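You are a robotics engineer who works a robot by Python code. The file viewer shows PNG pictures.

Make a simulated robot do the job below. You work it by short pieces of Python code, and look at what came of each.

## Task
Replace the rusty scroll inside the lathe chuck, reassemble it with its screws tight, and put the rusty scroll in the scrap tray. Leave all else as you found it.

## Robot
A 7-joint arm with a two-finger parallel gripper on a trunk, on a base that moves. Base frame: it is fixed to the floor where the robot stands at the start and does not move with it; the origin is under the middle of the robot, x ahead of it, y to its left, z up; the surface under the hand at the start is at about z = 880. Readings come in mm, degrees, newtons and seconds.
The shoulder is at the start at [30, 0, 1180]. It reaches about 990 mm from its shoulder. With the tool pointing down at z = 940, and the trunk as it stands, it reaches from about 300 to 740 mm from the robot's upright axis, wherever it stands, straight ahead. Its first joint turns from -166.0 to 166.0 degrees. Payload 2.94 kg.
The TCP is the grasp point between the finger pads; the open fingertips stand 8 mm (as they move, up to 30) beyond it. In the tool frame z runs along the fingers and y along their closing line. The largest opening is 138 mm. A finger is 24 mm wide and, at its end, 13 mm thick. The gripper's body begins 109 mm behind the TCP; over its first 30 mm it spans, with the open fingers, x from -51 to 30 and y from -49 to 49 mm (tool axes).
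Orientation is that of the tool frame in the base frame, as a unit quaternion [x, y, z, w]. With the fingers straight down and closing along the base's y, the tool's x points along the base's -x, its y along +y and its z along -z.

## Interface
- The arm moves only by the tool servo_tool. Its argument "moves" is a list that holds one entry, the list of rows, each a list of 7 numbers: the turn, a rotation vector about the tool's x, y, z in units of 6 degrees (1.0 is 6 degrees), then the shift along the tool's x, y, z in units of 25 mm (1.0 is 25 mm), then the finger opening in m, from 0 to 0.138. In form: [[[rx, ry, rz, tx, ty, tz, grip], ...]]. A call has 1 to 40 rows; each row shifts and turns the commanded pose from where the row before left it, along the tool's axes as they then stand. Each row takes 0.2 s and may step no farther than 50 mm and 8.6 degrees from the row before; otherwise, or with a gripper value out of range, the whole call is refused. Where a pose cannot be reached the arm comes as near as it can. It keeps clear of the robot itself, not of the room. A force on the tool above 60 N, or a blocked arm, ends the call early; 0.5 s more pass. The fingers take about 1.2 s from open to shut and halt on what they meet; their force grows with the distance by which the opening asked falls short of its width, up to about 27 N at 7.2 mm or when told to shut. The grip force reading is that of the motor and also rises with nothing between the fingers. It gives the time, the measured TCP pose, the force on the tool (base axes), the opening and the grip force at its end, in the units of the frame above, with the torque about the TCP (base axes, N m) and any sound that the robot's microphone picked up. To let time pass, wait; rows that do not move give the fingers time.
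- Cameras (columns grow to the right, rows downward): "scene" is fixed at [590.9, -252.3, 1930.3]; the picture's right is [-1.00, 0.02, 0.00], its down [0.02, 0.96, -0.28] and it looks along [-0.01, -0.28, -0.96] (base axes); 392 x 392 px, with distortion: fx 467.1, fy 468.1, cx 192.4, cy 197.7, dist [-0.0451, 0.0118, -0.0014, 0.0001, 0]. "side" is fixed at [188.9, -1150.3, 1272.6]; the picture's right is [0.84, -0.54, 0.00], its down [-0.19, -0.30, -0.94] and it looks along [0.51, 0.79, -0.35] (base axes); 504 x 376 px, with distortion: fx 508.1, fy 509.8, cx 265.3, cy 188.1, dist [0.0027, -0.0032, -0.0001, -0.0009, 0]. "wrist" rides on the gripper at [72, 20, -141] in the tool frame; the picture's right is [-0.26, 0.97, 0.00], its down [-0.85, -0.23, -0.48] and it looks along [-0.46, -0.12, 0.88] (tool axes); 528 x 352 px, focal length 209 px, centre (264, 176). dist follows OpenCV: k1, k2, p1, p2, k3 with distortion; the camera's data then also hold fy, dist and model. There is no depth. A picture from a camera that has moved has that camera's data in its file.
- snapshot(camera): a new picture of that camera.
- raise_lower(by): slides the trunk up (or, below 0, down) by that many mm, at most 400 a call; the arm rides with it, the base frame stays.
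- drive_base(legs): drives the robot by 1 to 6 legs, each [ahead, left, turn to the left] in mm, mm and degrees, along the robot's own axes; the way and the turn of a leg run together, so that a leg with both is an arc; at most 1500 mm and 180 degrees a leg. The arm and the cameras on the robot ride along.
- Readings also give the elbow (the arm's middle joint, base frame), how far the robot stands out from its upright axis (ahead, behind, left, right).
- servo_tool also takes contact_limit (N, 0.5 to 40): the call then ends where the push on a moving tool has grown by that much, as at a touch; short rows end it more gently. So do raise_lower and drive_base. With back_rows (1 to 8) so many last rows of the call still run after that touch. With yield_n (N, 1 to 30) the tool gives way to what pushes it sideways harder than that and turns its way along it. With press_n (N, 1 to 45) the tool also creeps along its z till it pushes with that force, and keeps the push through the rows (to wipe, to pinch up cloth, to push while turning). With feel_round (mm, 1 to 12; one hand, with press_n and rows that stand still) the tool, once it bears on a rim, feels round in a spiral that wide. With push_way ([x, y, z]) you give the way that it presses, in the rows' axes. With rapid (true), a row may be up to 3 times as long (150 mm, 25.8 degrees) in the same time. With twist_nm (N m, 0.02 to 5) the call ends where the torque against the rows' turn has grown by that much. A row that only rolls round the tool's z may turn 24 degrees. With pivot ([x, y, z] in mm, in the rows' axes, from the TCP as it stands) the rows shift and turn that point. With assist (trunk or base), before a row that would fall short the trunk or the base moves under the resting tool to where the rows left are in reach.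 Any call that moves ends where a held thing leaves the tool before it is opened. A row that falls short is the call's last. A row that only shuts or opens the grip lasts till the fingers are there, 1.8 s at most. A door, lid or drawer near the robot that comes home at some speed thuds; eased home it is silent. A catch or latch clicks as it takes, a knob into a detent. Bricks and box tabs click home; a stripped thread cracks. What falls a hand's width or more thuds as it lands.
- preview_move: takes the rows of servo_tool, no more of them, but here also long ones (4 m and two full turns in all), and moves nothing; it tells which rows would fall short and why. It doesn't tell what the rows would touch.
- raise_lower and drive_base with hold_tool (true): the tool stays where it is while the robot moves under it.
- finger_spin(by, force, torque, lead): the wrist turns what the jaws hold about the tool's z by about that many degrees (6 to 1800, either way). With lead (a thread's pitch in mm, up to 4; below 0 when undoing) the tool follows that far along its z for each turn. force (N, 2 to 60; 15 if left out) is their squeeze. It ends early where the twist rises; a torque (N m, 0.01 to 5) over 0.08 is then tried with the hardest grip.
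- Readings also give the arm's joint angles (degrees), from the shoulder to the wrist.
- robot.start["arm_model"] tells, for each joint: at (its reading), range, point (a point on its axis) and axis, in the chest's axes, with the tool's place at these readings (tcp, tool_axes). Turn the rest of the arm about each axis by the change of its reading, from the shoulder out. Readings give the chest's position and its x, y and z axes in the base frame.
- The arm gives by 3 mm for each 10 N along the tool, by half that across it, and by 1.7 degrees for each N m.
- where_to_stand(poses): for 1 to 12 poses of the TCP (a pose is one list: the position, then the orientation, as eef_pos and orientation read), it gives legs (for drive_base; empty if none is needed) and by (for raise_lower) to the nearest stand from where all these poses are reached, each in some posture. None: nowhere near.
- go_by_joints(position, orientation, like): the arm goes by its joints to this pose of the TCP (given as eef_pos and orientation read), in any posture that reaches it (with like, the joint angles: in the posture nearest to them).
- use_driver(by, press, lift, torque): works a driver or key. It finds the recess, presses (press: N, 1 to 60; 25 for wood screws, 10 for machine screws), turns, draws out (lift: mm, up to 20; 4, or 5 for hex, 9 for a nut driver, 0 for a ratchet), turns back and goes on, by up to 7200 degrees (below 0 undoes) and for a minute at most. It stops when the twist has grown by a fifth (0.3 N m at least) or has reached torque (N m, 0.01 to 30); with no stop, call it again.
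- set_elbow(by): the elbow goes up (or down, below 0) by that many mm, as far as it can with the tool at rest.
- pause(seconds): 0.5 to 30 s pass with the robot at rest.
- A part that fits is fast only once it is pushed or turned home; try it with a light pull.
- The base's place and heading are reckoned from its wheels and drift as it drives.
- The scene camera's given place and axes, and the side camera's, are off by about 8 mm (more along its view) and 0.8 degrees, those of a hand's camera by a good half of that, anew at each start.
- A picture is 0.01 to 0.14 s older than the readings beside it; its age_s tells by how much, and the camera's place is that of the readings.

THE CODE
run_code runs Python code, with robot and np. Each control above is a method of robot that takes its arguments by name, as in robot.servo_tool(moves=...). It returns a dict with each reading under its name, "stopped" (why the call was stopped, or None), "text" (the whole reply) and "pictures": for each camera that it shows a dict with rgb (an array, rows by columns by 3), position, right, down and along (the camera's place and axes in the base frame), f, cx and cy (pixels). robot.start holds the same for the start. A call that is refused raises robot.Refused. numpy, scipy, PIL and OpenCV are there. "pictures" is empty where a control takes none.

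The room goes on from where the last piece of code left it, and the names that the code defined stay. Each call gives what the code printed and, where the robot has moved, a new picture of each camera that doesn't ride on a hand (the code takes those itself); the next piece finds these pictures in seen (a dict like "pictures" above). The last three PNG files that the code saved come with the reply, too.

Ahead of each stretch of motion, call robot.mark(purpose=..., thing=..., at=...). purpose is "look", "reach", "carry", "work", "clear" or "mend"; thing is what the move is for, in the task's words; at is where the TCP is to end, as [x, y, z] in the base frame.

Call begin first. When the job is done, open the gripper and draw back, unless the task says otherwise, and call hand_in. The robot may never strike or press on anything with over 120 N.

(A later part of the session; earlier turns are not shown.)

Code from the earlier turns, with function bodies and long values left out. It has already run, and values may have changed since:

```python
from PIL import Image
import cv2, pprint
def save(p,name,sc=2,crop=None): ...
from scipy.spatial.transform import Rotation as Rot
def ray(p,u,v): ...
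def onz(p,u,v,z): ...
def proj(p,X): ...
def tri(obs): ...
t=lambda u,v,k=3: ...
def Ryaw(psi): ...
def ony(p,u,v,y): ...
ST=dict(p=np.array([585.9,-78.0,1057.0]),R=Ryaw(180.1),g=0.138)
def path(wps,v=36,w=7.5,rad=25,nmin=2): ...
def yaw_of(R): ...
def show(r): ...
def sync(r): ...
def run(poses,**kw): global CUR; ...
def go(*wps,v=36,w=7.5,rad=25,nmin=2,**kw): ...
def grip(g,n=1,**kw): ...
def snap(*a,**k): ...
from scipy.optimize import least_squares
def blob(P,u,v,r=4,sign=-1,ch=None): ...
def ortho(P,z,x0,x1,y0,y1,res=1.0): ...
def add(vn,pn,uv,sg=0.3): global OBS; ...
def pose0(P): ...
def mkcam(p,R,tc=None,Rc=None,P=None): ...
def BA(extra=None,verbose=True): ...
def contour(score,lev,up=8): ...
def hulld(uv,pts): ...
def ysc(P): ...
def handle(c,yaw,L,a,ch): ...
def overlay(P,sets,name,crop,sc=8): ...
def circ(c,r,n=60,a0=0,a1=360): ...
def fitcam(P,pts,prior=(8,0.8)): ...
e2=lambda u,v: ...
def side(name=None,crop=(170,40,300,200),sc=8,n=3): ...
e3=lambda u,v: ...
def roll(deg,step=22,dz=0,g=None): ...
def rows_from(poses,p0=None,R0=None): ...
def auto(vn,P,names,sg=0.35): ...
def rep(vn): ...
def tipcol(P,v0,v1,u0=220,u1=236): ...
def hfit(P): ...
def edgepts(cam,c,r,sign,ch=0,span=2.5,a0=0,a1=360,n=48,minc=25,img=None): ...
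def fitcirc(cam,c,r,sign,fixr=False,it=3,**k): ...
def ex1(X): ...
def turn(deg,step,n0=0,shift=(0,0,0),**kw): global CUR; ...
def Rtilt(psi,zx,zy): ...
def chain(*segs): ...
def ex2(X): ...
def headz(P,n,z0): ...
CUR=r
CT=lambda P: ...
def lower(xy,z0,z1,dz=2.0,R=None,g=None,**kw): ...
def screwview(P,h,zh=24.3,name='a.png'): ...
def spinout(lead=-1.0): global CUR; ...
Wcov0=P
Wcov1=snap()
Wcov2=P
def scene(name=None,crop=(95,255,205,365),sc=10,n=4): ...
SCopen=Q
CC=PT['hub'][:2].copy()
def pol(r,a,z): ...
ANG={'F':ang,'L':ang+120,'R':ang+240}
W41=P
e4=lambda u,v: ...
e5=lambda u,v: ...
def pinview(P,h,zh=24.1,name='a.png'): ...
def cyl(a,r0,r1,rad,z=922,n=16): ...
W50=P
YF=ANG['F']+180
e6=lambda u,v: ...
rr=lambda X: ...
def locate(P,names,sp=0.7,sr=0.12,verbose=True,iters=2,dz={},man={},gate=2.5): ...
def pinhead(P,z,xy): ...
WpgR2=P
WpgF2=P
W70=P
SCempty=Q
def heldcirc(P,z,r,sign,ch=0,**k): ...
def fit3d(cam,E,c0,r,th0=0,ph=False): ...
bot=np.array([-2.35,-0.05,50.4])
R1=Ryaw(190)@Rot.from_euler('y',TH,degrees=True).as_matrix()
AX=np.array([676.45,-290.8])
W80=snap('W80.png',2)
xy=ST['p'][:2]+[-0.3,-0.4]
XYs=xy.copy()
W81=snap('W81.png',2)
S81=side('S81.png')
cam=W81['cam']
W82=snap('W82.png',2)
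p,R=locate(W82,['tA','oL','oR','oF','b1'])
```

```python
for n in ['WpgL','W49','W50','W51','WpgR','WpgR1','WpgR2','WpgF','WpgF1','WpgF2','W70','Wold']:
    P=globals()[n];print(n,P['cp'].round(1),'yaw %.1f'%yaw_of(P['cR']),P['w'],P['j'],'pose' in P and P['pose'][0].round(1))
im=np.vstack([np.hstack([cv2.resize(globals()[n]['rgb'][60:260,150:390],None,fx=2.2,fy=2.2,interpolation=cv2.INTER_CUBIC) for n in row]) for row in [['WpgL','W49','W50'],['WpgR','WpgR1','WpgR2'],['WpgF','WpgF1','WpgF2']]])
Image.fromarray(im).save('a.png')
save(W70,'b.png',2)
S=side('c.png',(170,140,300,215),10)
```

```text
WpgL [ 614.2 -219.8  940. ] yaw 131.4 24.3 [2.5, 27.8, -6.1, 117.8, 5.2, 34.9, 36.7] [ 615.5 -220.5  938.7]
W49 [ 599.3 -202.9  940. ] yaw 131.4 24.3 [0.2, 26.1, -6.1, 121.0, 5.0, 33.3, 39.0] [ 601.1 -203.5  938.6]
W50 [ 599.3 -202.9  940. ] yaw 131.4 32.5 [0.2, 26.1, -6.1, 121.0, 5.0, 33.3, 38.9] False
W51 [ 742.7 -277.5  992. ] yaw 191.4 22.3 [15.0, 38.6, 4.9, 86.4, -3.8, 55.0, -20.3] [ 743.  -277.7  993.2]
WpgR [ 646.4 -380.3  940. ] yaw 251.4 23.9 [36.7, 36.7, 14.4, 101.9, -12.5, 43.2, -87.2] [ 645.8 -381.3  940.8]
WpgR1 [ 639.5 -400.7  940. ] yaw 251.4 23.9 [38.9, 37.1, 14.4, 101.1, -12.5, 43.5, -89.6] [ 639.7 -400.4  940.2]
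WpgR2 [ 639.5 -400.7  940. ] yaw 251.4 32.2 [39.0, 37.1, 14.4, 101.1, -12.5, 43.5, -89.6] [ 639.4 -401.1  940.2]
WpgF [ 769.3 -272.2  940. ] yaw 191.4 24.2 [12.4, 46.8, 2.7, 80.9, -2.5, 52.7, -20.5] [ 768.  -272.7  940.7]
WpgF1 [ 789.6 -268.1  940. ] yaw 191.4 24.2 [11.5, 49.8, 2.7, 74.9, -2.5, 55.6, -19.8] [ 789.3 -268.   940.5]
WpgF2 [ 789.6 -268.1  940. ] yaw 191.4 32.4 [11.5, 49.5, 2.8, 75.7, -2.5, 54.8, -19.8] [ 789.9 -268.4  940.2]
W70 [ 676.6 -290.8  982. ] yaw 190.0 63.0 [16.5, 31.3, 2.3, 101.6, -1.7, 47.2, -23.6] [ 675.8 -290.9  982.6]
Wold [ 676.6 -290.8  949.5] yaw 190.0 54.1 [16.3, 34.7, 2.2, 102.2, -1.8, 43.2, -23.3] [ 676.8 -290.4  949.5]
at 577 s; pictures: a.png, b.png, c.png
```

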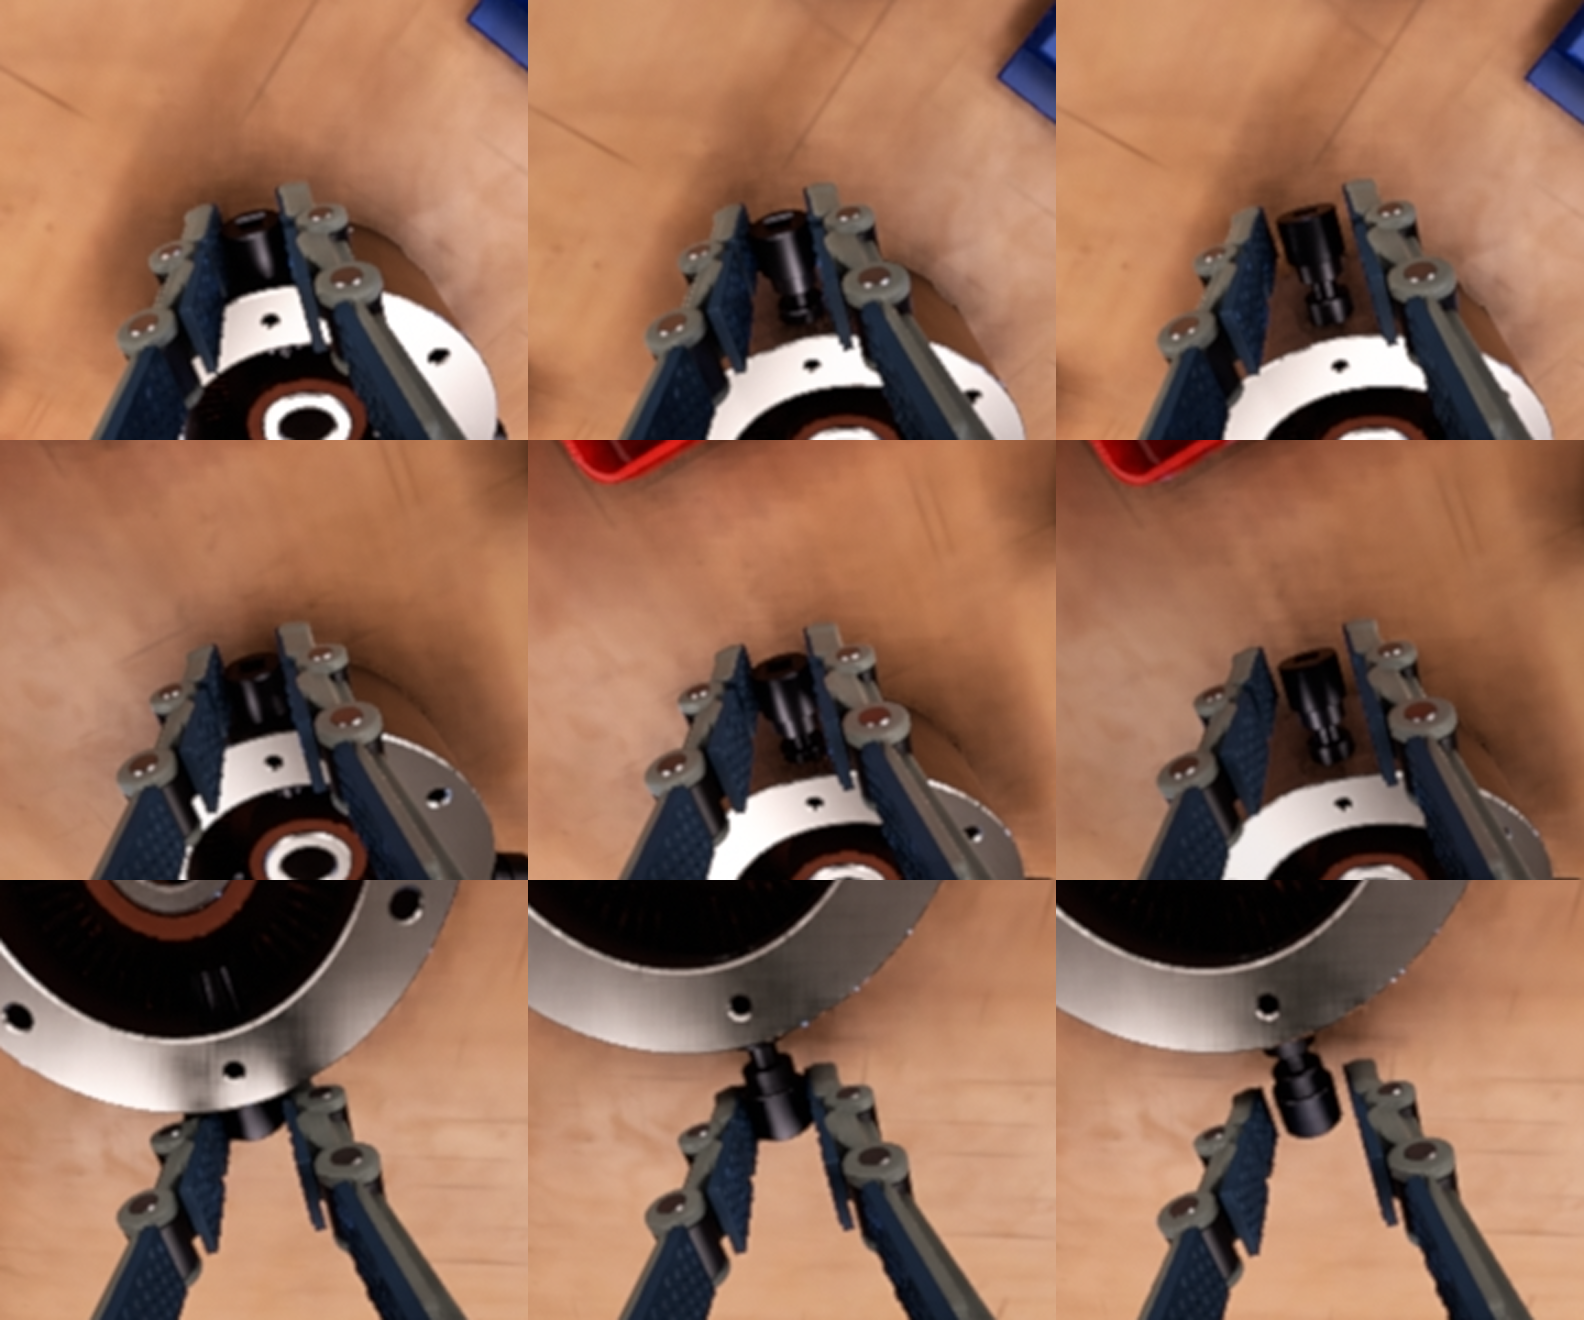

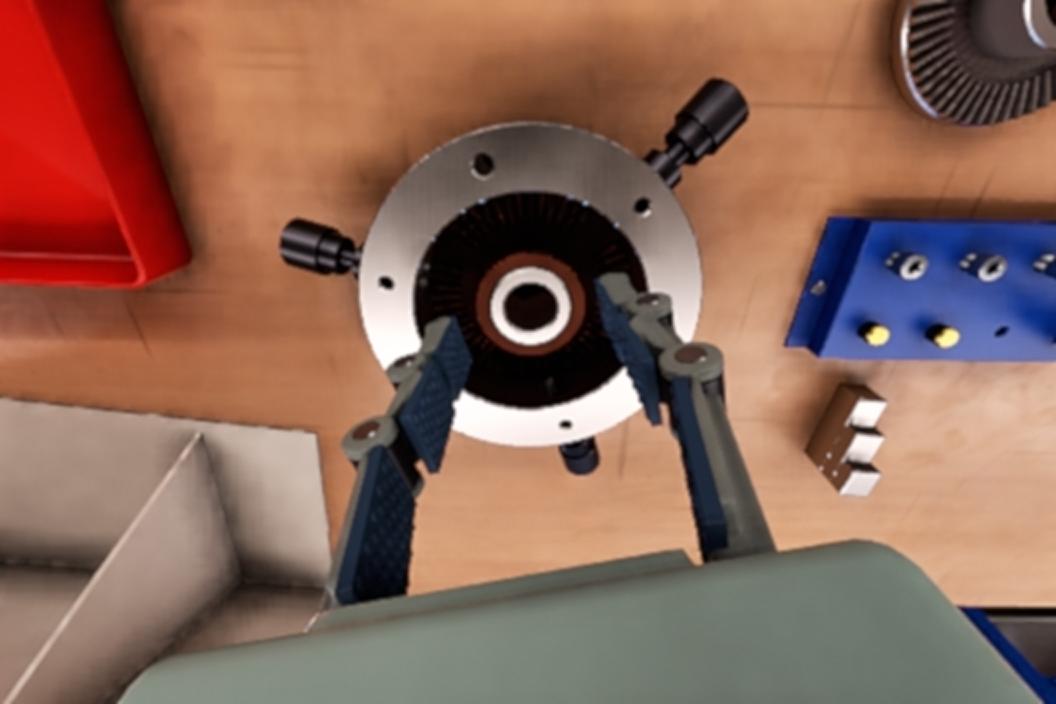

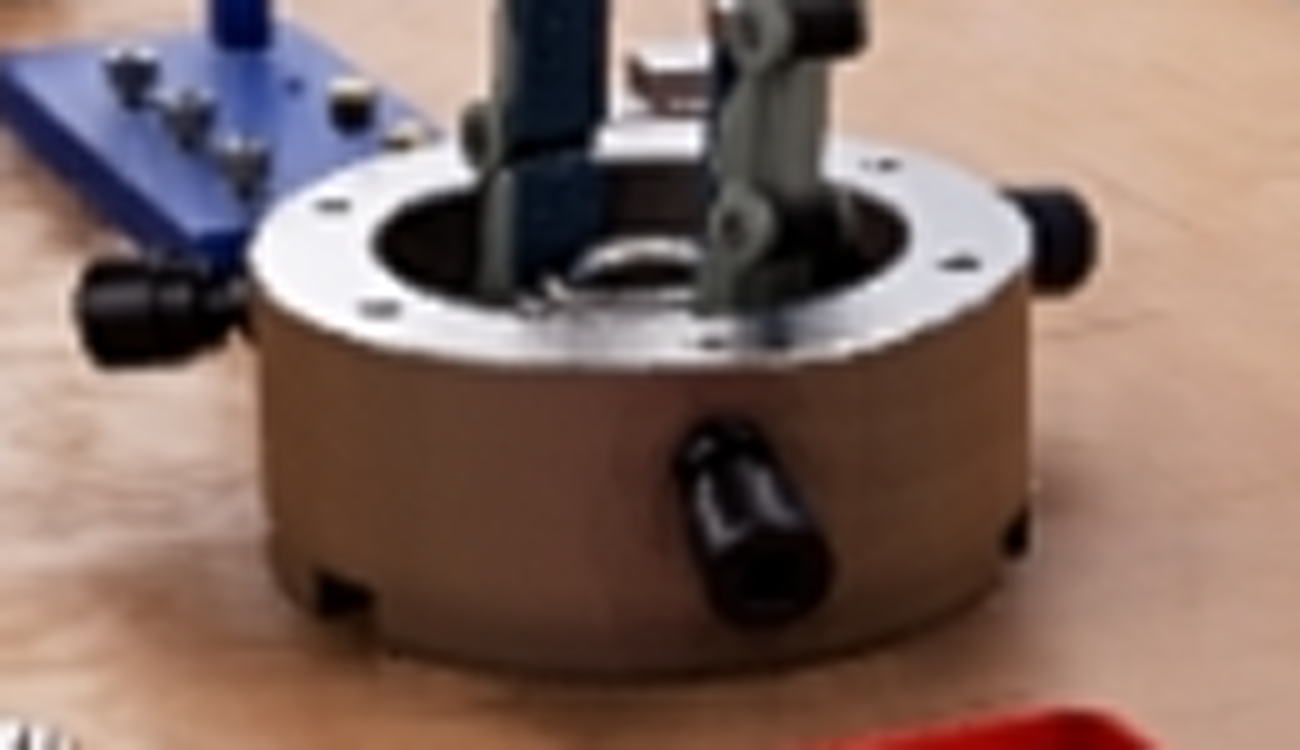

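```python
from scipy.spatial import ConvexHull
from scipy.ndimage import map_coordinates
def pgframe(a,rr,z,th,lat=0,yw=0):
    d=np.array([np.cos(np.radians(a)),np.sin(np.radians(a)),0]);tn=np.array([-d[1],d[0],0])
    e=np.r_[CC,z]+rr*d+lat*tn   # centre of outer end face
    d2=d*np.cos(np.radians(yw))+tn*np.sin(np.radians(yw));t2=np.array([-d2[1],d2[0],0])
    ax=d2*np.cos(np.radians(th))-np.array([0,0,1.])*np.sin(np.radians(th))
    return e,ax,t2,np.cross(ax,t2)
def pgpts(a,x,L=19.5,rad=12.2,n=48):
    e,ax,tn,up=pgframe(a,*x);t=np.linspace(0,2*np.pi,n,endpoint=False);ring=rad*(np.outer(np.cos(t),tn)+np.outer(np.sin(t),up))
    return np.vstack([e+ring,e-L*ax+ring])
def camof(P): return P.get('cam',P)
def edgeobs(P,pts,span=2.5,minc=35):
    uv=proj(camof(P),pts);h=ConvexHull(uv);poly=uv[h.vertices];im=P['rgb'][:,:,0].astype(float)
    seg=np.roll(poly,-1,0)-poly;Ls=np.linalg.norm(seg,axis=1);S=np.r_[0,np.cumsum(Ls)];ob=[]
    for s in np.arange(0,S[-1],1.0):
        i=np.searchsorted(S,s,side='right')-1;q=poly[i]+seg[i]*(s-S[i])/Ls[i];n=np.array([seg[i][1],-seg[i][0]])/Ls[i]
        ts=np.linspace(-span,span,41);v=map_coordinates(im,[q[1]+n[1]*ts,q[0]+n[0]*ts],order=3,prefilter=False)
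        lo,hi=v[:6].mean(),v[-6:].mean()
        if hi-lo<minc or lo>75 or hi<95 or hi>235: continue
        m=(lo+hi)/2;k=np.where((v[:-1]<m)&(v[1:]>=m))[0]
        if len(k)!=1: continue
        k=k[0];t=ts[k]+(m-v[k])/(v[k+1]-v[k])*(ts[1]-ts[0]);ob.append((q+n*t,n))
    return ob
def pgfit(a,Ps,x0=(120.5,915,11,0),rad=12.2,L=19.5,it=3,fixth=None):
    x=np.array(x0,float)
    for _ in range(it):
        obs=[edgeobs(P,pgpts(a,x,L,rad)) for P in Ps]
        def res(y):
            o=[];pts=pgpts(a,y[:4],L,y[4])
            for P,ob in zip(Ps,obs):
                if not ob: continue
                uv=proj(camof(P),pts);Q=np.array([b[0] for b in ob]);N=np.array([b[1] for b in ob]);o+=list((N@uv.T).max(1)-(N*Q).sum(1))
            return np.r_[o,(y[2]-(11 if fixth is None else fixth))*(0.1 if fixth is None else 3)]
        so=least_squares(res,np.r_[x,rad],loss='soft_l1',f_scale=.4);x=so.x[:4];rad=so.x[4]
    print('fit',x.round(1),'rad %.1f'%rad,[len(o) for o in obs],'rms %.2f'%np.sqrt(np.mean(so.fun**2)))
    return x
locate(W80,['tA','oL','oR','oF','b1'],verbose=False)
S83=side()
PG={}
PG['L']=pgfit(ANG['L'],[W70,W81,W82,S83,SCempty])
PG['R']=pgfit(ANG['R'],[W70,W81,W82,S83,SCempty,WpgR2])
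PG['F']=pgfit(ANG['F'],[W70,W81,W82,S83,SCempty,WpgF2])
overlay(S83,[proj(S83,pgpts(ANG[k],PG[k],n=16)) for k in 'LRF'],'a.png',(170,140,300,215),10)
overlay(SCempty,[proj(SCempty,pgpts(ANG[k],PG[k],n=16)) for k in 'LRF'],'b.png',(85,245,215,375),8)
overlay(W82,[proj(W82['cam'],pgpts(ANG[k],PG[k],n=16)) for k in 'LRF'],'c.png',(110,25,410,280),4)
```

```text
fit [122.4 914.3  11.9  -1. ] rad 12.0 [94, 104, 106, 27, 34] rms 0.45
fit [1.203e+02 9.147e+02 1.220e+01 5.000e-01] rad 11.8 [71, 82, 82, 0, 28, 35] rms 0.29
fit [ 1.222e+02  9.146e+02  9.500e+00 -1.000e-01] rad 11.7 [45, 52, 52, 19, 29, 77] rms 0.36
at 577 s; pictures: a.png, b.png, c.png
```

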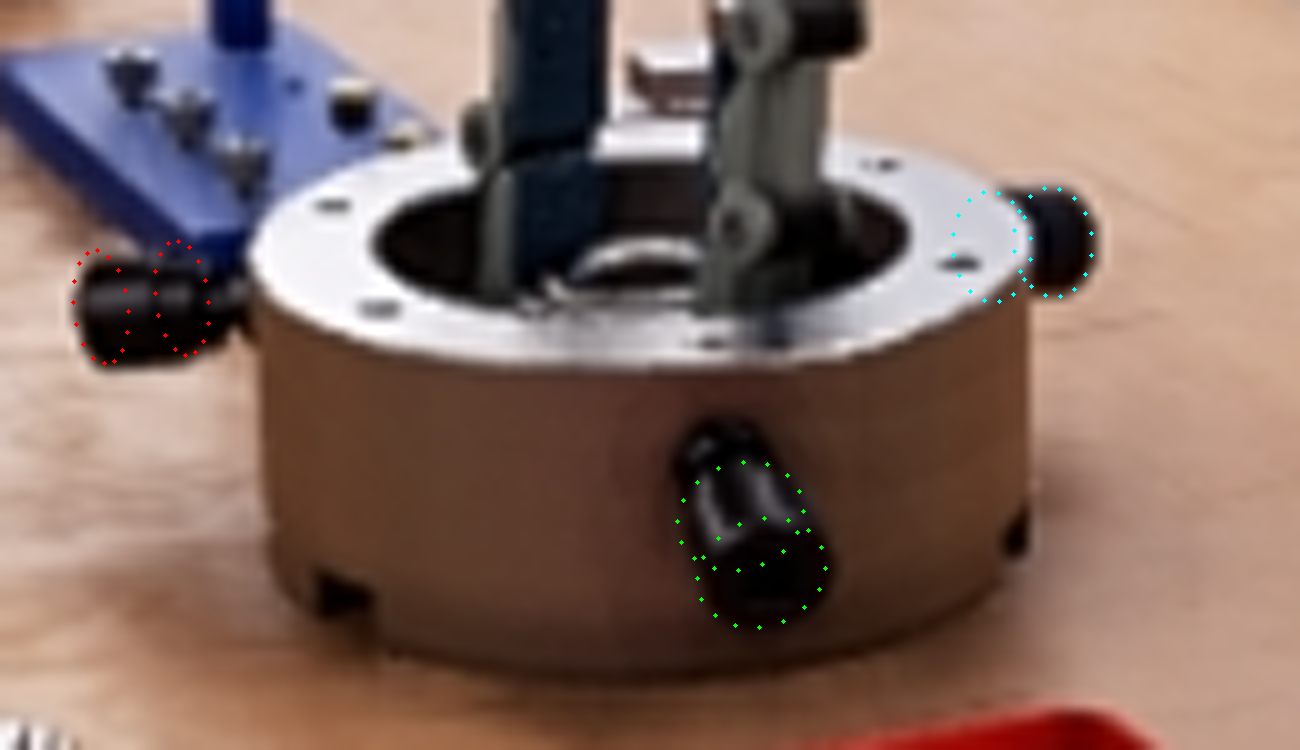

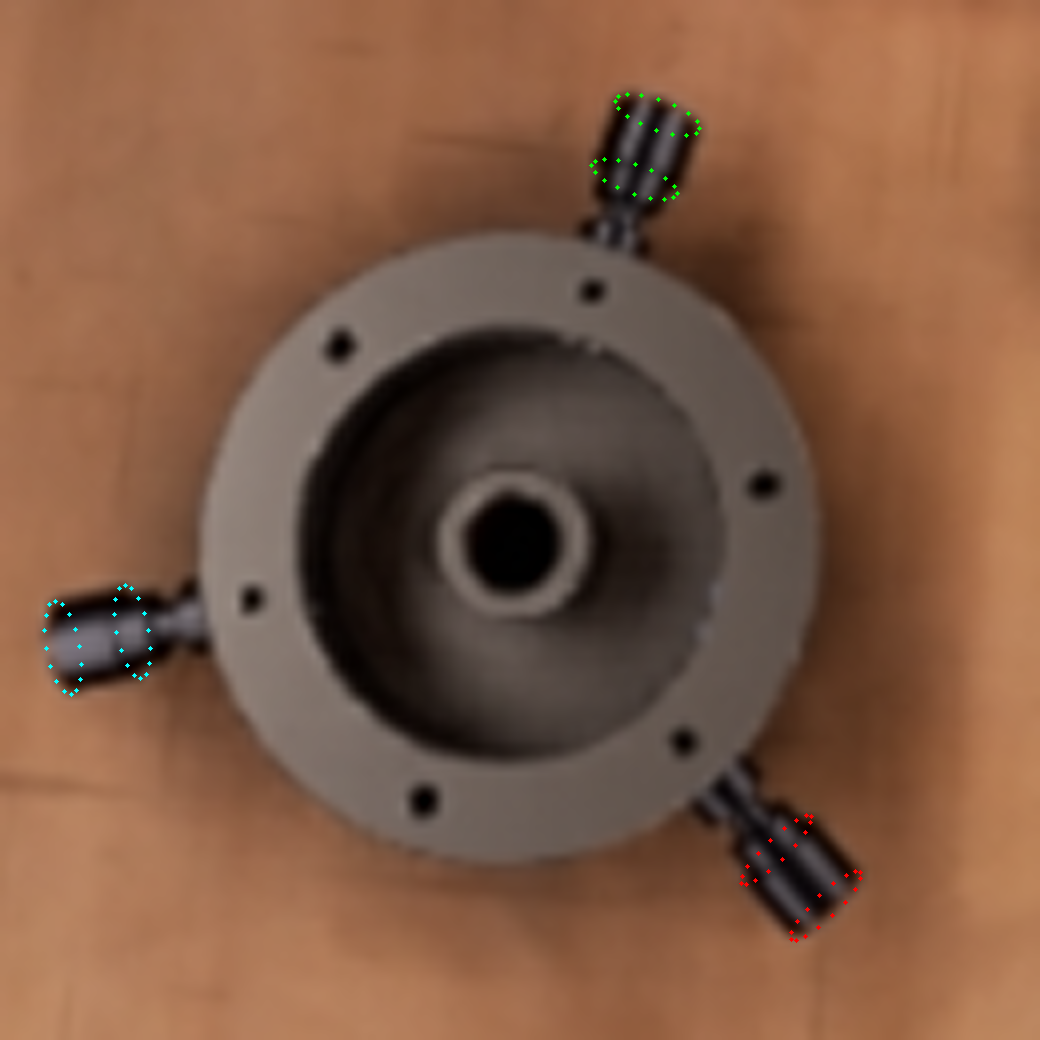

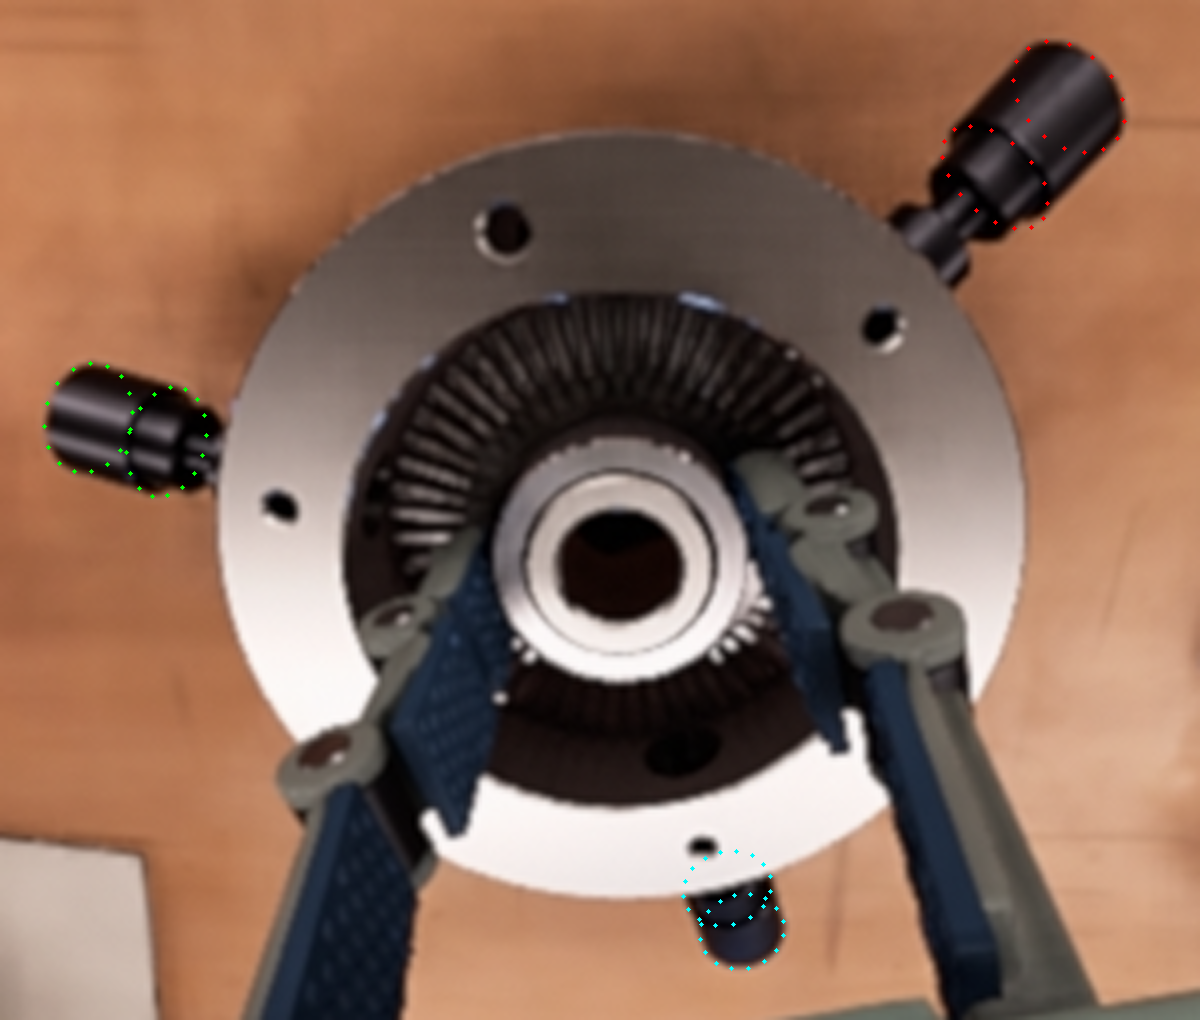

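```python
def ring(a,x,s,rad,n=24):
    e,ax,tn,up=pgframe(a,*x);t=np.linspace(0,2*np.pi,n,endpoint=False);return e-s*ax+rad*(np.outer(np.cos(t),tn)+np.outer(np.sin(t),up))
x=PG['L'].copy();x[2]=10
P=dict(W82);P['rgb']=np.clip((W82['rgb']/255.)**0.55*255,0,255).astype(np.uint8)
overlay(P,[proj(W82['cam'],ring(ANG['L'],x,s,r_)) for s,r_ in [(0,12),(18,12),(28,10),(36,9.5)]],'a.png',(320,28,400,108),12)
locate(W50,['oL'],verbose=True)
P=dict(W50);P['rgb']=np.clip((W50['rgb']/255.)**0.55*255,0,255).astype(np.uint8)
overlay(P,[proj(W50['cam'],ring(ANG['L'],x,s,r_)) for s,r_ in [(0,12),(18,12),(28,10),(36,9.5)]],'b.png',(230,140,310,220),12)
for k in 'LRF':
    Ps=[SCopen]+[P for P in (W41,Wcov0,Wcov1,Wcov2) if 'cam' in P]
    print(k,len(Ps));pgfit(ANG[k],Ps,(99.5,922,0,0),L=12,fixth=0)
overlay(SCopen,[proj(SCopen,pgpts(ANG[k],(99.5,922,0,0),L=18,n=16)) for k in 'LRF'],'c.png',(85,245,215,375),8)
```

```text
loc [ 601.  -203.   938.9] yaw 131.3 z [-0.0044  0.002  -1.    ] corr [ 0.13 -0.12  0.15 -0.   -0.    0.  ] res [('oL', [0.0, 0.0])]
L 4
fit [ 9.860e+01  9.217e+02 -1.000e-01 -0.000e+00] rad 11.9 [20, 35, 47, 54] rms 0.30
R 4
fit [9.840e+01 9.222e+02 0.000e+00 2.000e-01] rad 12.0 [21, 13, 32, 33] rms 0.32
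F 4
fit [ 9.750e+01  9.231e+02  1.000e-01 -1.000e-01] rad 12.2 [37, 18, 5, 18] rms 0.55
at 577 s; pictures: a.png, b.png, c.png
```

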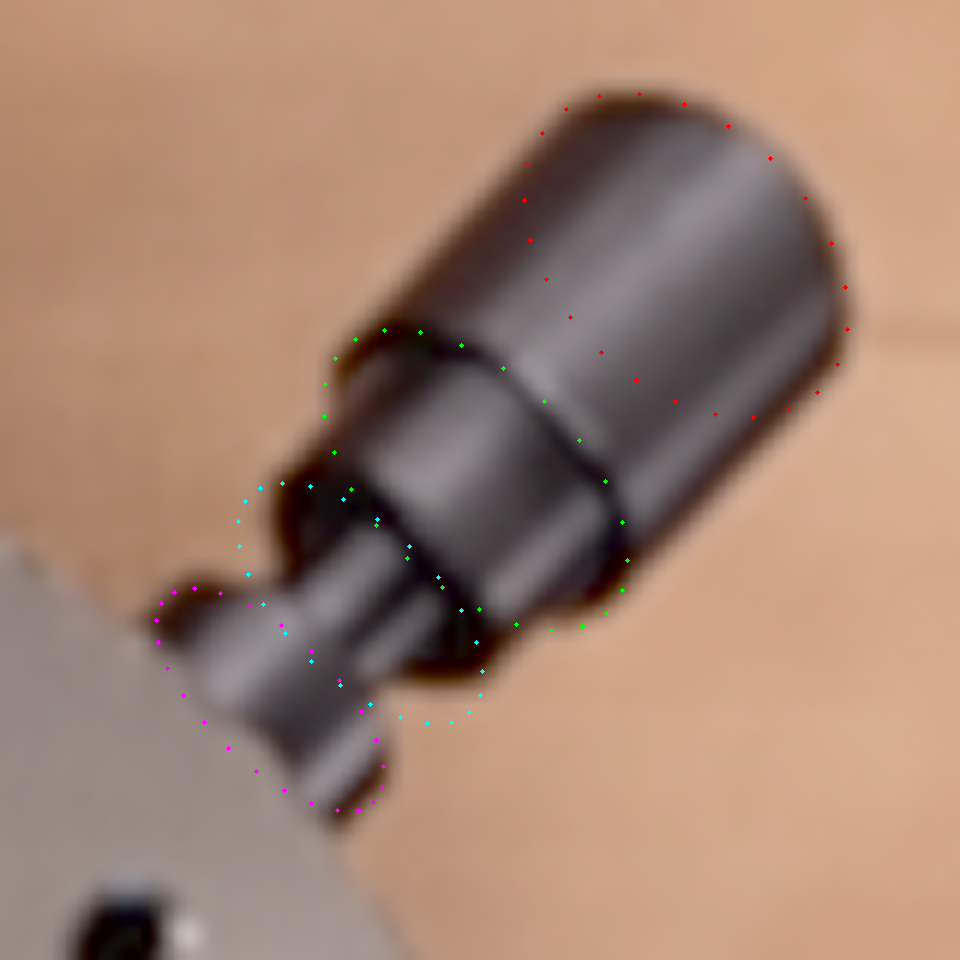

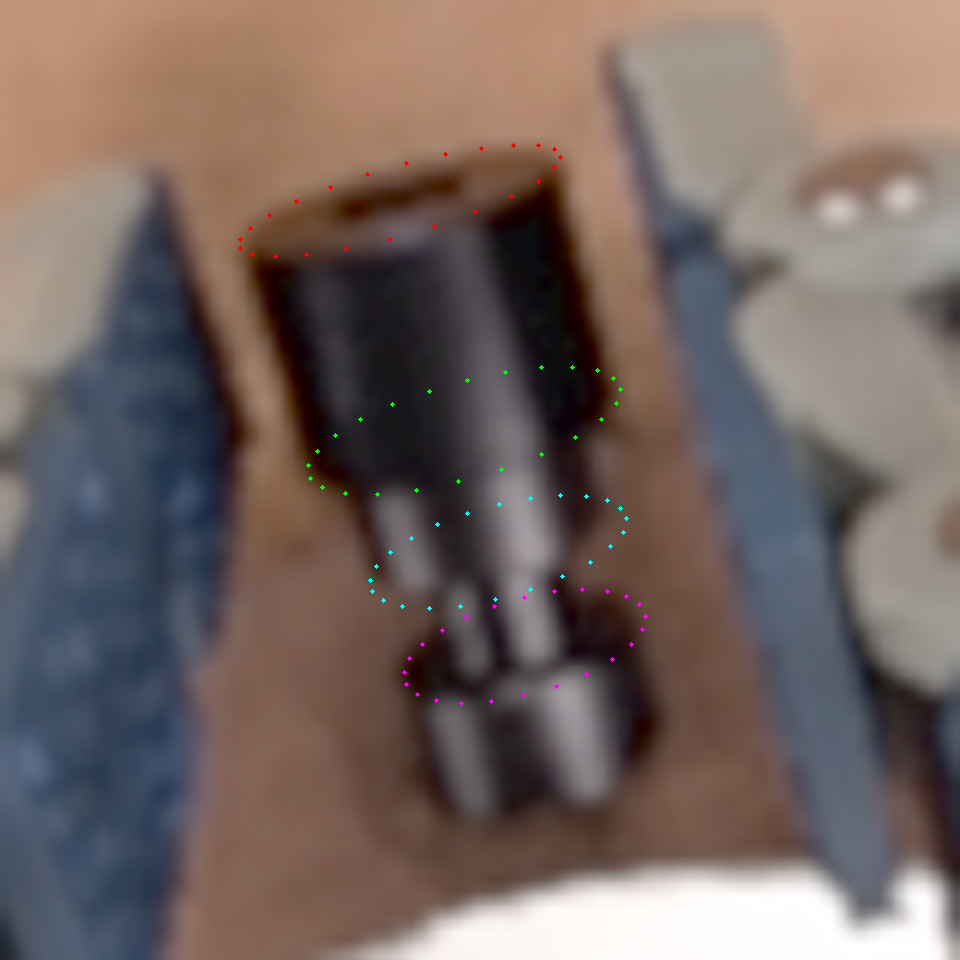

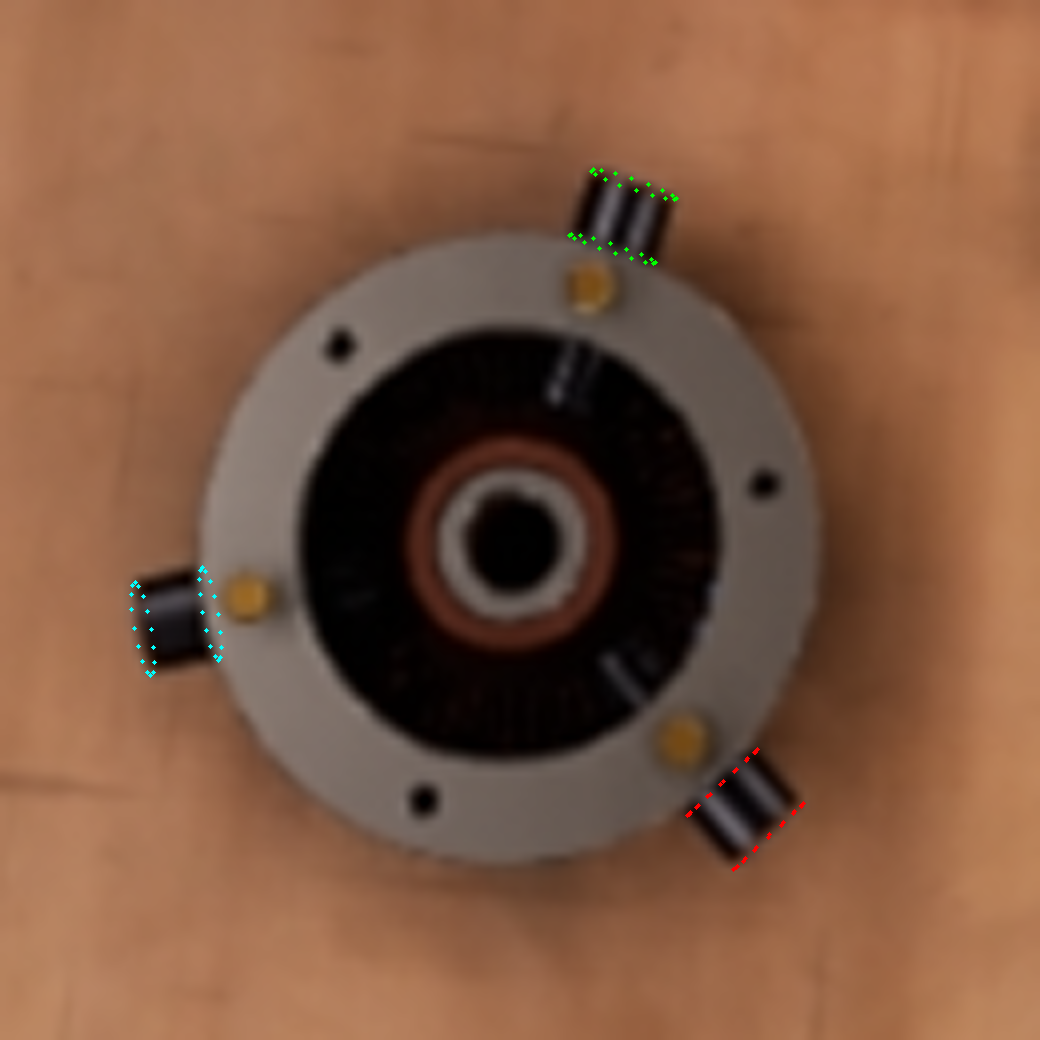

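```python
def pgpose(k,rend,z,th,back=4.0,up=18.0,lat=0.0,yaw=None):
    a=ANG[k];e,ax,tn,u=pgframe(a,rend,z,th,lat)
    d=np.array([np.cos(np.radians(a)),np.sin(np.radians(a)),0]);u=np.array([0,0,1.])*np.cos(np.radians(th))+d*np.sin(np.radians(th))
    yaw={'F':YF,'L':ANG['L'],'R':ANG['R']}[k] if yaw is None else yaw
    Rr=Rot.from_rotvec(np.radians(th)*tn).as_matrix()
    R=Rr@Ryaw(yaw);assert np.allclose(R[:,2],-u,atol=1e-6),(R[:,2],u)
    return e-back*ax+up*u,R
pF,RF=pgpose('F',122.0,914.6,10)
print(pF,RF[:,2])
xy=XYs+[0.5,0.0]
ST['R']=R1.copy();ST['p']=np.array([*xy,950.0])
robot.mark(purpose="work", thing="new scroll", at=[*xy.round(1),946.0])
r=run([(np.array([*xy,z]),R1,0.0) for z in (948.7,947.3,946.0,946.0)])
Wseat=snap();locate(Wseat,['tA','oL','oR','oF','b1'])
robot.mark(purpose="clear", thing="new scroll", at=[*xy.round(1),985.0])
r=run([(np.array([*xy,947.5]),R1,0.058),(np.array([*xy,949.0]),R1,0.062),(np.array([*xy,949.5]),R1,0.062)])
W84=snap('W84.png',2);S84=side('S84.png',(200,145,270,185),16)
```

```text
[ 795.4188963  -266.9053082   933.02113226] [-0.17024939 -0.03418821 -0.98480775]
t 577.5 pos [677.9, -290.0, 950.4] d [-1.2  0.7  4.4] yaw 190.1 z [-0.093 -0.014 -0.996] F [2.1, -0.4, 2.3] T [0.24, 0.01, 0.05] w 54.0 gf 27.0 j [15.4, 37.9, 2.6, 96.6, -4.5, 50.7, -20.3] stop None
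   >> joints allow a turn about the tool's z of: [240.0, -190.0]
pic 83 [ 618.2 -282.  1096.6] [ 677.9 -290.   950.4]
loc [ 678.6 -290.1  949.8] yaw 190.3 z [-0.0951 -0.0092 -0.9954] corr [ 0.12  0.39 -0.11  0.24  0.07  0.06] res [('tA', [-0.2, 0.3]), ('oL', [0.1, 0.3]), ('oR', [0.1, -0.2]), ('oF', [-0.3, -0.5]), ('b1', [0.7, -0.2])]
t 578.7 pos [678.6, -290.2, 949.8] d [-0.5  0.5  0.3] yaw 190.1 z [-0.093 -0.014 -0.996] F [-0.1, -0.4, 0.1] T [-0.02, -0.04, -0.01] w 61.6 gf 0.1 j [15.4, 37.8, 2.6, 96.7, -4.5, 50.6, -20.3] stop None
   >> joints allow a turn about the tool's z of: [240.0, -190.0]
pic 84 [ 616.4 -281.3 1096.3] [ 678.6 -290.2  949.8]
at 579 s; pictures: scene, side, W84.png, S84.png
```

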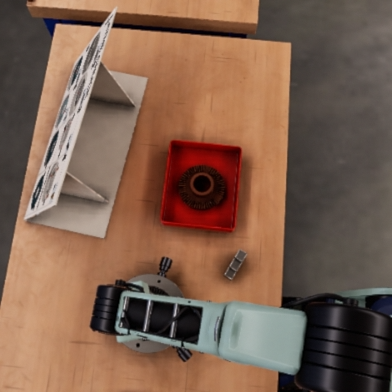

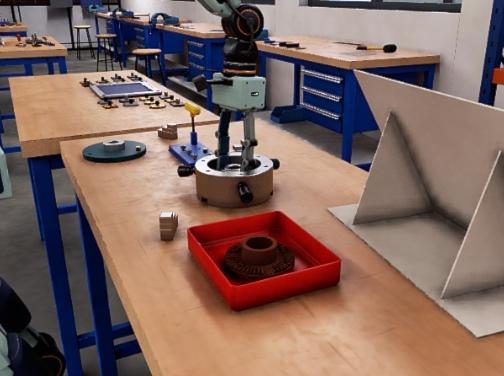

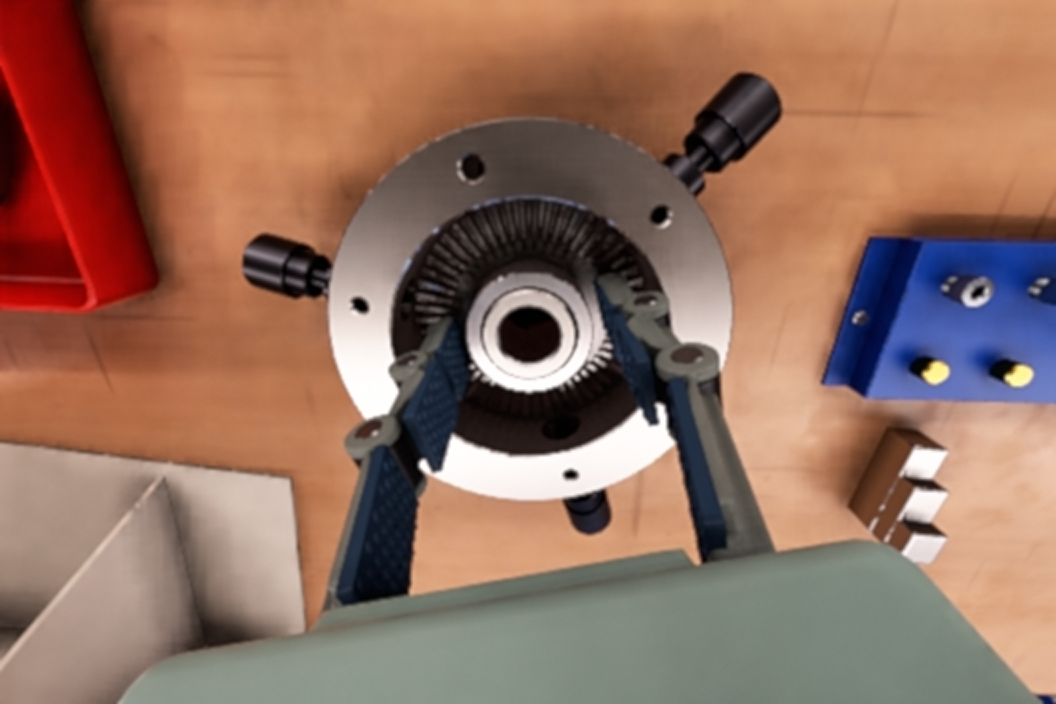

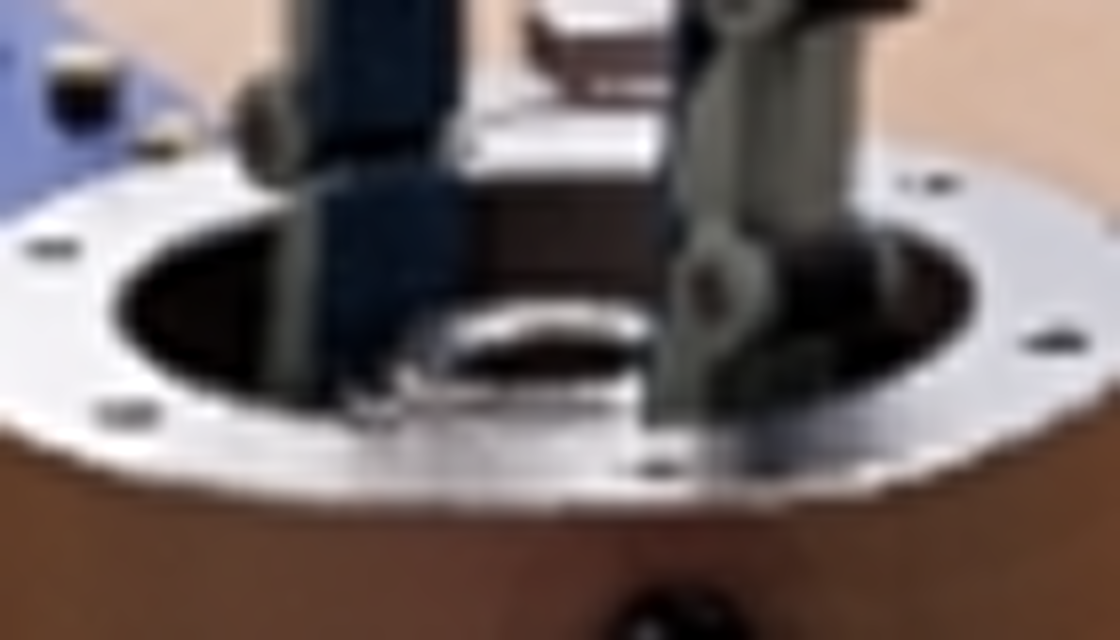

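```python
robot.mark(purpose="reach", thing="far pinion", at=pF.round(1).tolist())
a0=pF-RF[:,2]*55
r=go((np.array([*ST['p'][:2],998]),None,62),(a0+[0,0,5],RF,34),(pF-RF[:,2]*22,RF,34),(pF,RF,34),v=26,rad=22)
Wf0=snap('Wf0.png',2);p,R=locate(Wf0,['oF','tB','tC','boss'])
print('target',pF.round(1),RF[:,2].round(4))
x=pgfit(ANG['F'],[Wf0],PG['F'],L=18,fixth=10)
overlay(Wf0,[proj(Wf0['cam'],ring(ANG['F'],(122,914.6,10,0),s,r_)) for s,r_ in [(0,12),(18,12),(26,9),(35.5,9.5)]],'a.png',(225,110,305,190),12)
```

```text
t 581.3 pos [793.4, -265.9, 934.3] d [-2.   1.   1.3] yaw 191.2 z [-0.173 -0.029 -0.984] F [0.7, 0.1, -0.7] T [-0.02, 0.03, -0.01] w 33.9 gf 0.1 j [9.6, 58.9, 2.6, 58.8, -5.4, 72.0, -17.0] stop None
   >> joints allow a turn about the tool's z of: [210.0, -170.0]
pic 85 [ 744.8 -257.7 1084.2] [ 793.4 -265.9  934.3]
loc [ 794.  -266.1  933.9] yaw 191.3 z [-0.1752 -0.028  -0.9841] corr [0.49 0.58 0.48 0.04 0.07 0.1 ] res [('oF', [-0.1, 0.3]), ('tB', [0.1, -0.1]), ('tC', [0.5, 0.2]), ('boss', [-0.4, -0.2])]
target [ 795.4 -266.9  933. ] [-0.1702 -0.0342 -0.9848]
fit [1.225e+02 9.127e+02 1.000e+01 1.000e-01] rad 11.9 [59] rms 0.14
at 581 s; pictures: scene, side, Wf0.png, a.png
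```

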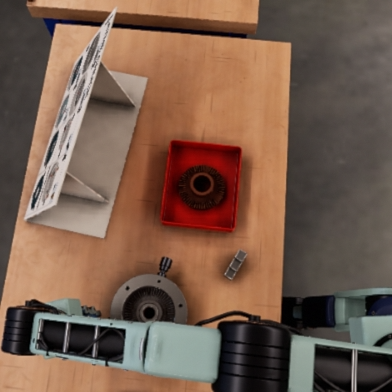

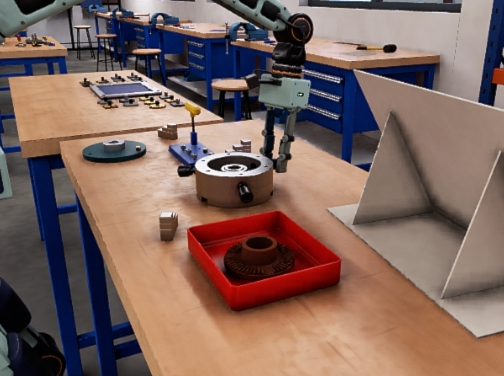

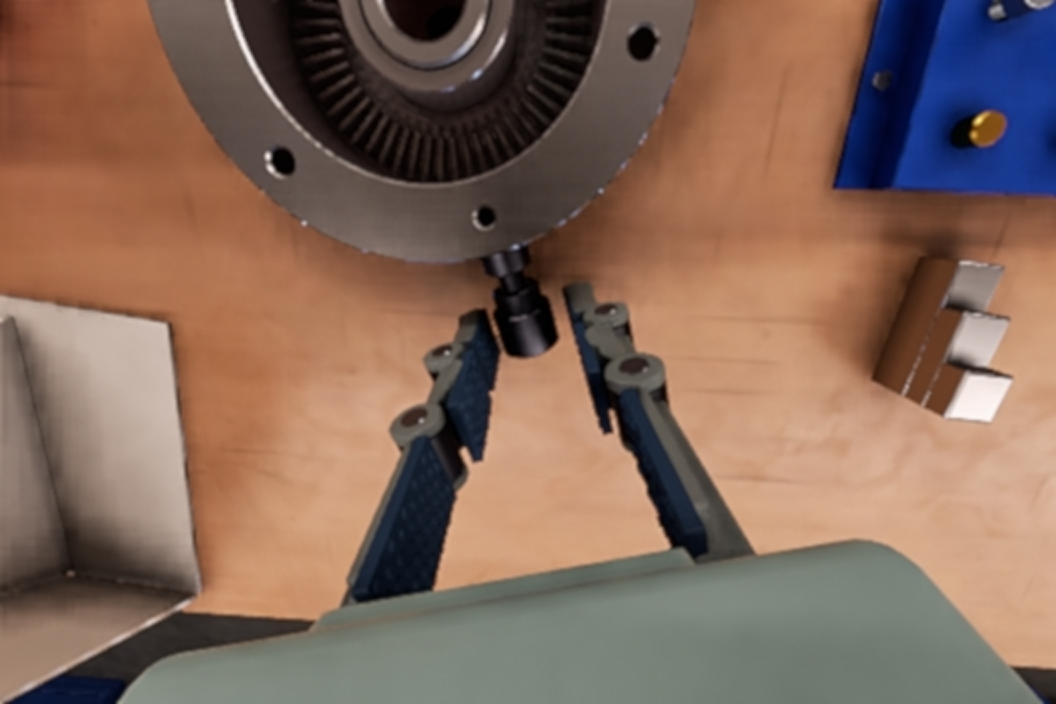

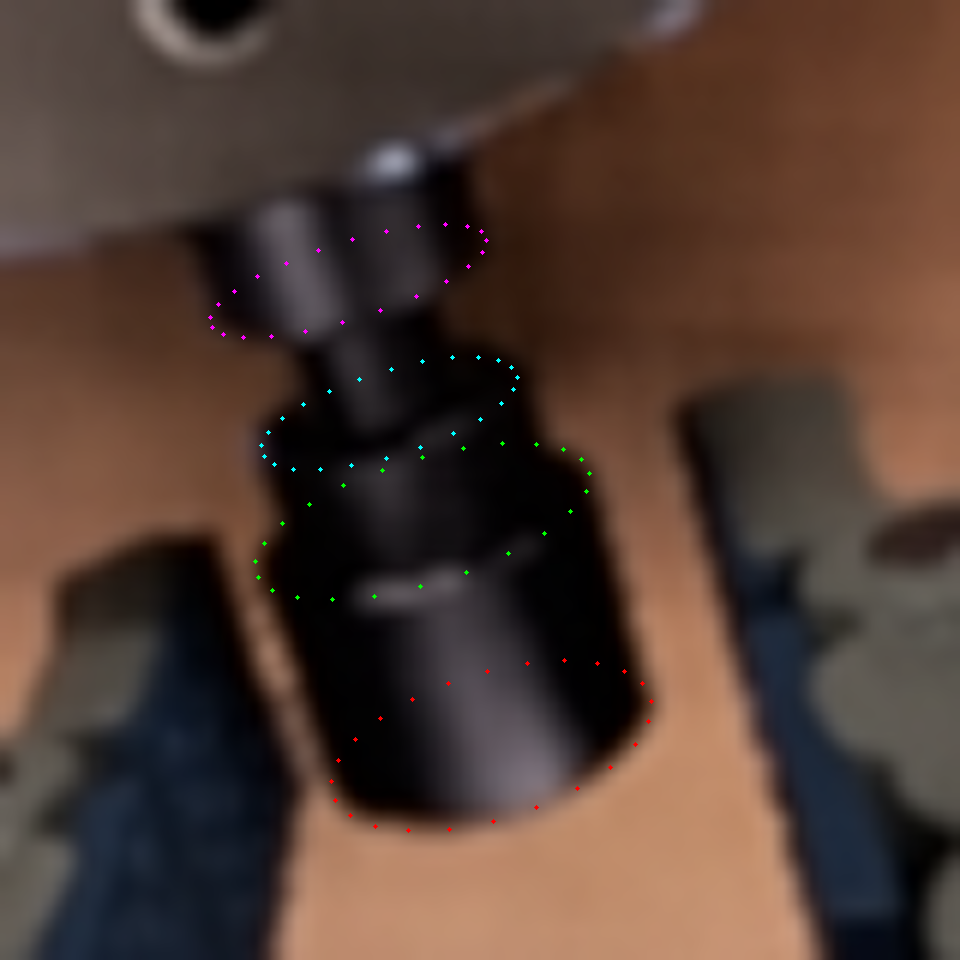

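```python
def pg_level(k,rend0,z0,th0,off,g=0.020,n=4):
    L_=np.hypot(rend0-78,922-z0);o=[]
    for u in (0.2,0.55,0.85,1.0)[-n:]:
        th=th0*(1-u);dz=(922-z0)*(1-u)
        p_,R_=pgpose(k,78+np.sqrt(L_**2-dz**2),922-dz,th);o.append((p_+off,R_,g))
    return o,78+L_
def pg_push(k,r0,r1,off,g=0.020,step=3.0):
    return [(pgpose(k,rr,922,0)[0]+off,pgpose(k,rr,922,0)[1],g) for rr in np.linspace(r0,r1,int(np.ceil((r0-r1)/step))+1)[1:]]
off=0.5*(pF-p)
robot.mark(purpose="work", thing="far pinion", at=pgpose('F',98,922,0)[0].round(1).tolist())
r=run([(pF+off,RF,0.026),(pF+off,RF,0.020),(pF+off,RF,0.020)])
ps,rl=pg_level('F',122.0,914.6,10,off)
r=run(ps+pg_push('F',rl,rl-6,off),contact_limit=8)
Wf1=snap('Wf1.png',2);p,R=locate(Wf1,['oF','tB','tC','boss'])
print('target',(ST['p']-off).round(1))
overlay(Wf1,[proj(Wf1['cam'],ring(ANG['F'],(rl-6,922,0,0),s,r_)) for s,r_ in [(0,12),(18,12),(26,9),(35.5,9.5)]],'a.png',(225,110,305,190),12)
```

```text
t 582.5 pos [793.7, -267.0, 932.9] d [-2.4  0.3  0.3] yaw 191.2 z [-0.173 -0.029 -0.984] F [-0.1, -0.5, -0.3] T [0.02, 0.0, -0.02] w 24.1 gf 13.5 j [9.6, 59.2, 2.6, 58.4, -5.4, 72.2, -17.1] stop None
   >> mean force: [0.07, -0.06, -0.08]
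   >> joints allow a turn about the tool's z of: [210.0, -170.0]
t 584.1 pos [786.5, -268.5, 940.1] d [-1.2  0.5  0.6] yaw 191.4 z [ 0.002  0.004 -1.   ] F [-0.7, -1.0, -0.8] T [0.0, -0.06, 0.05] w 24.1 gf 13.4 j [12.7, 49.1, 4.3, 76.5, -3.6, 54.6, -19.0] stop None
   >> joints allow a turn about the tool's z of: [220.0, -180.0]
pic 86 [ 711.7 -265.  1080.9] [ 786.5 -268.5  940.1]
loc [ 785.9 -268.2  940.8] yaw 191.4 z [ 5.0e-04  5.3e-03 -1.0e+00] corr [-0.55  0.89  0.79  0.    0.   -0.01] res [('oF', [0.4, 0.4]), ('tB', [0.2, -0.3]), ('tC', [-0.1, -1.0]), ('boss', [-0.3, 0.5])]
target [ 787.  -268.6  940. ]
at 584 s; pictures: scene, side, Wf1.png, a.png
```

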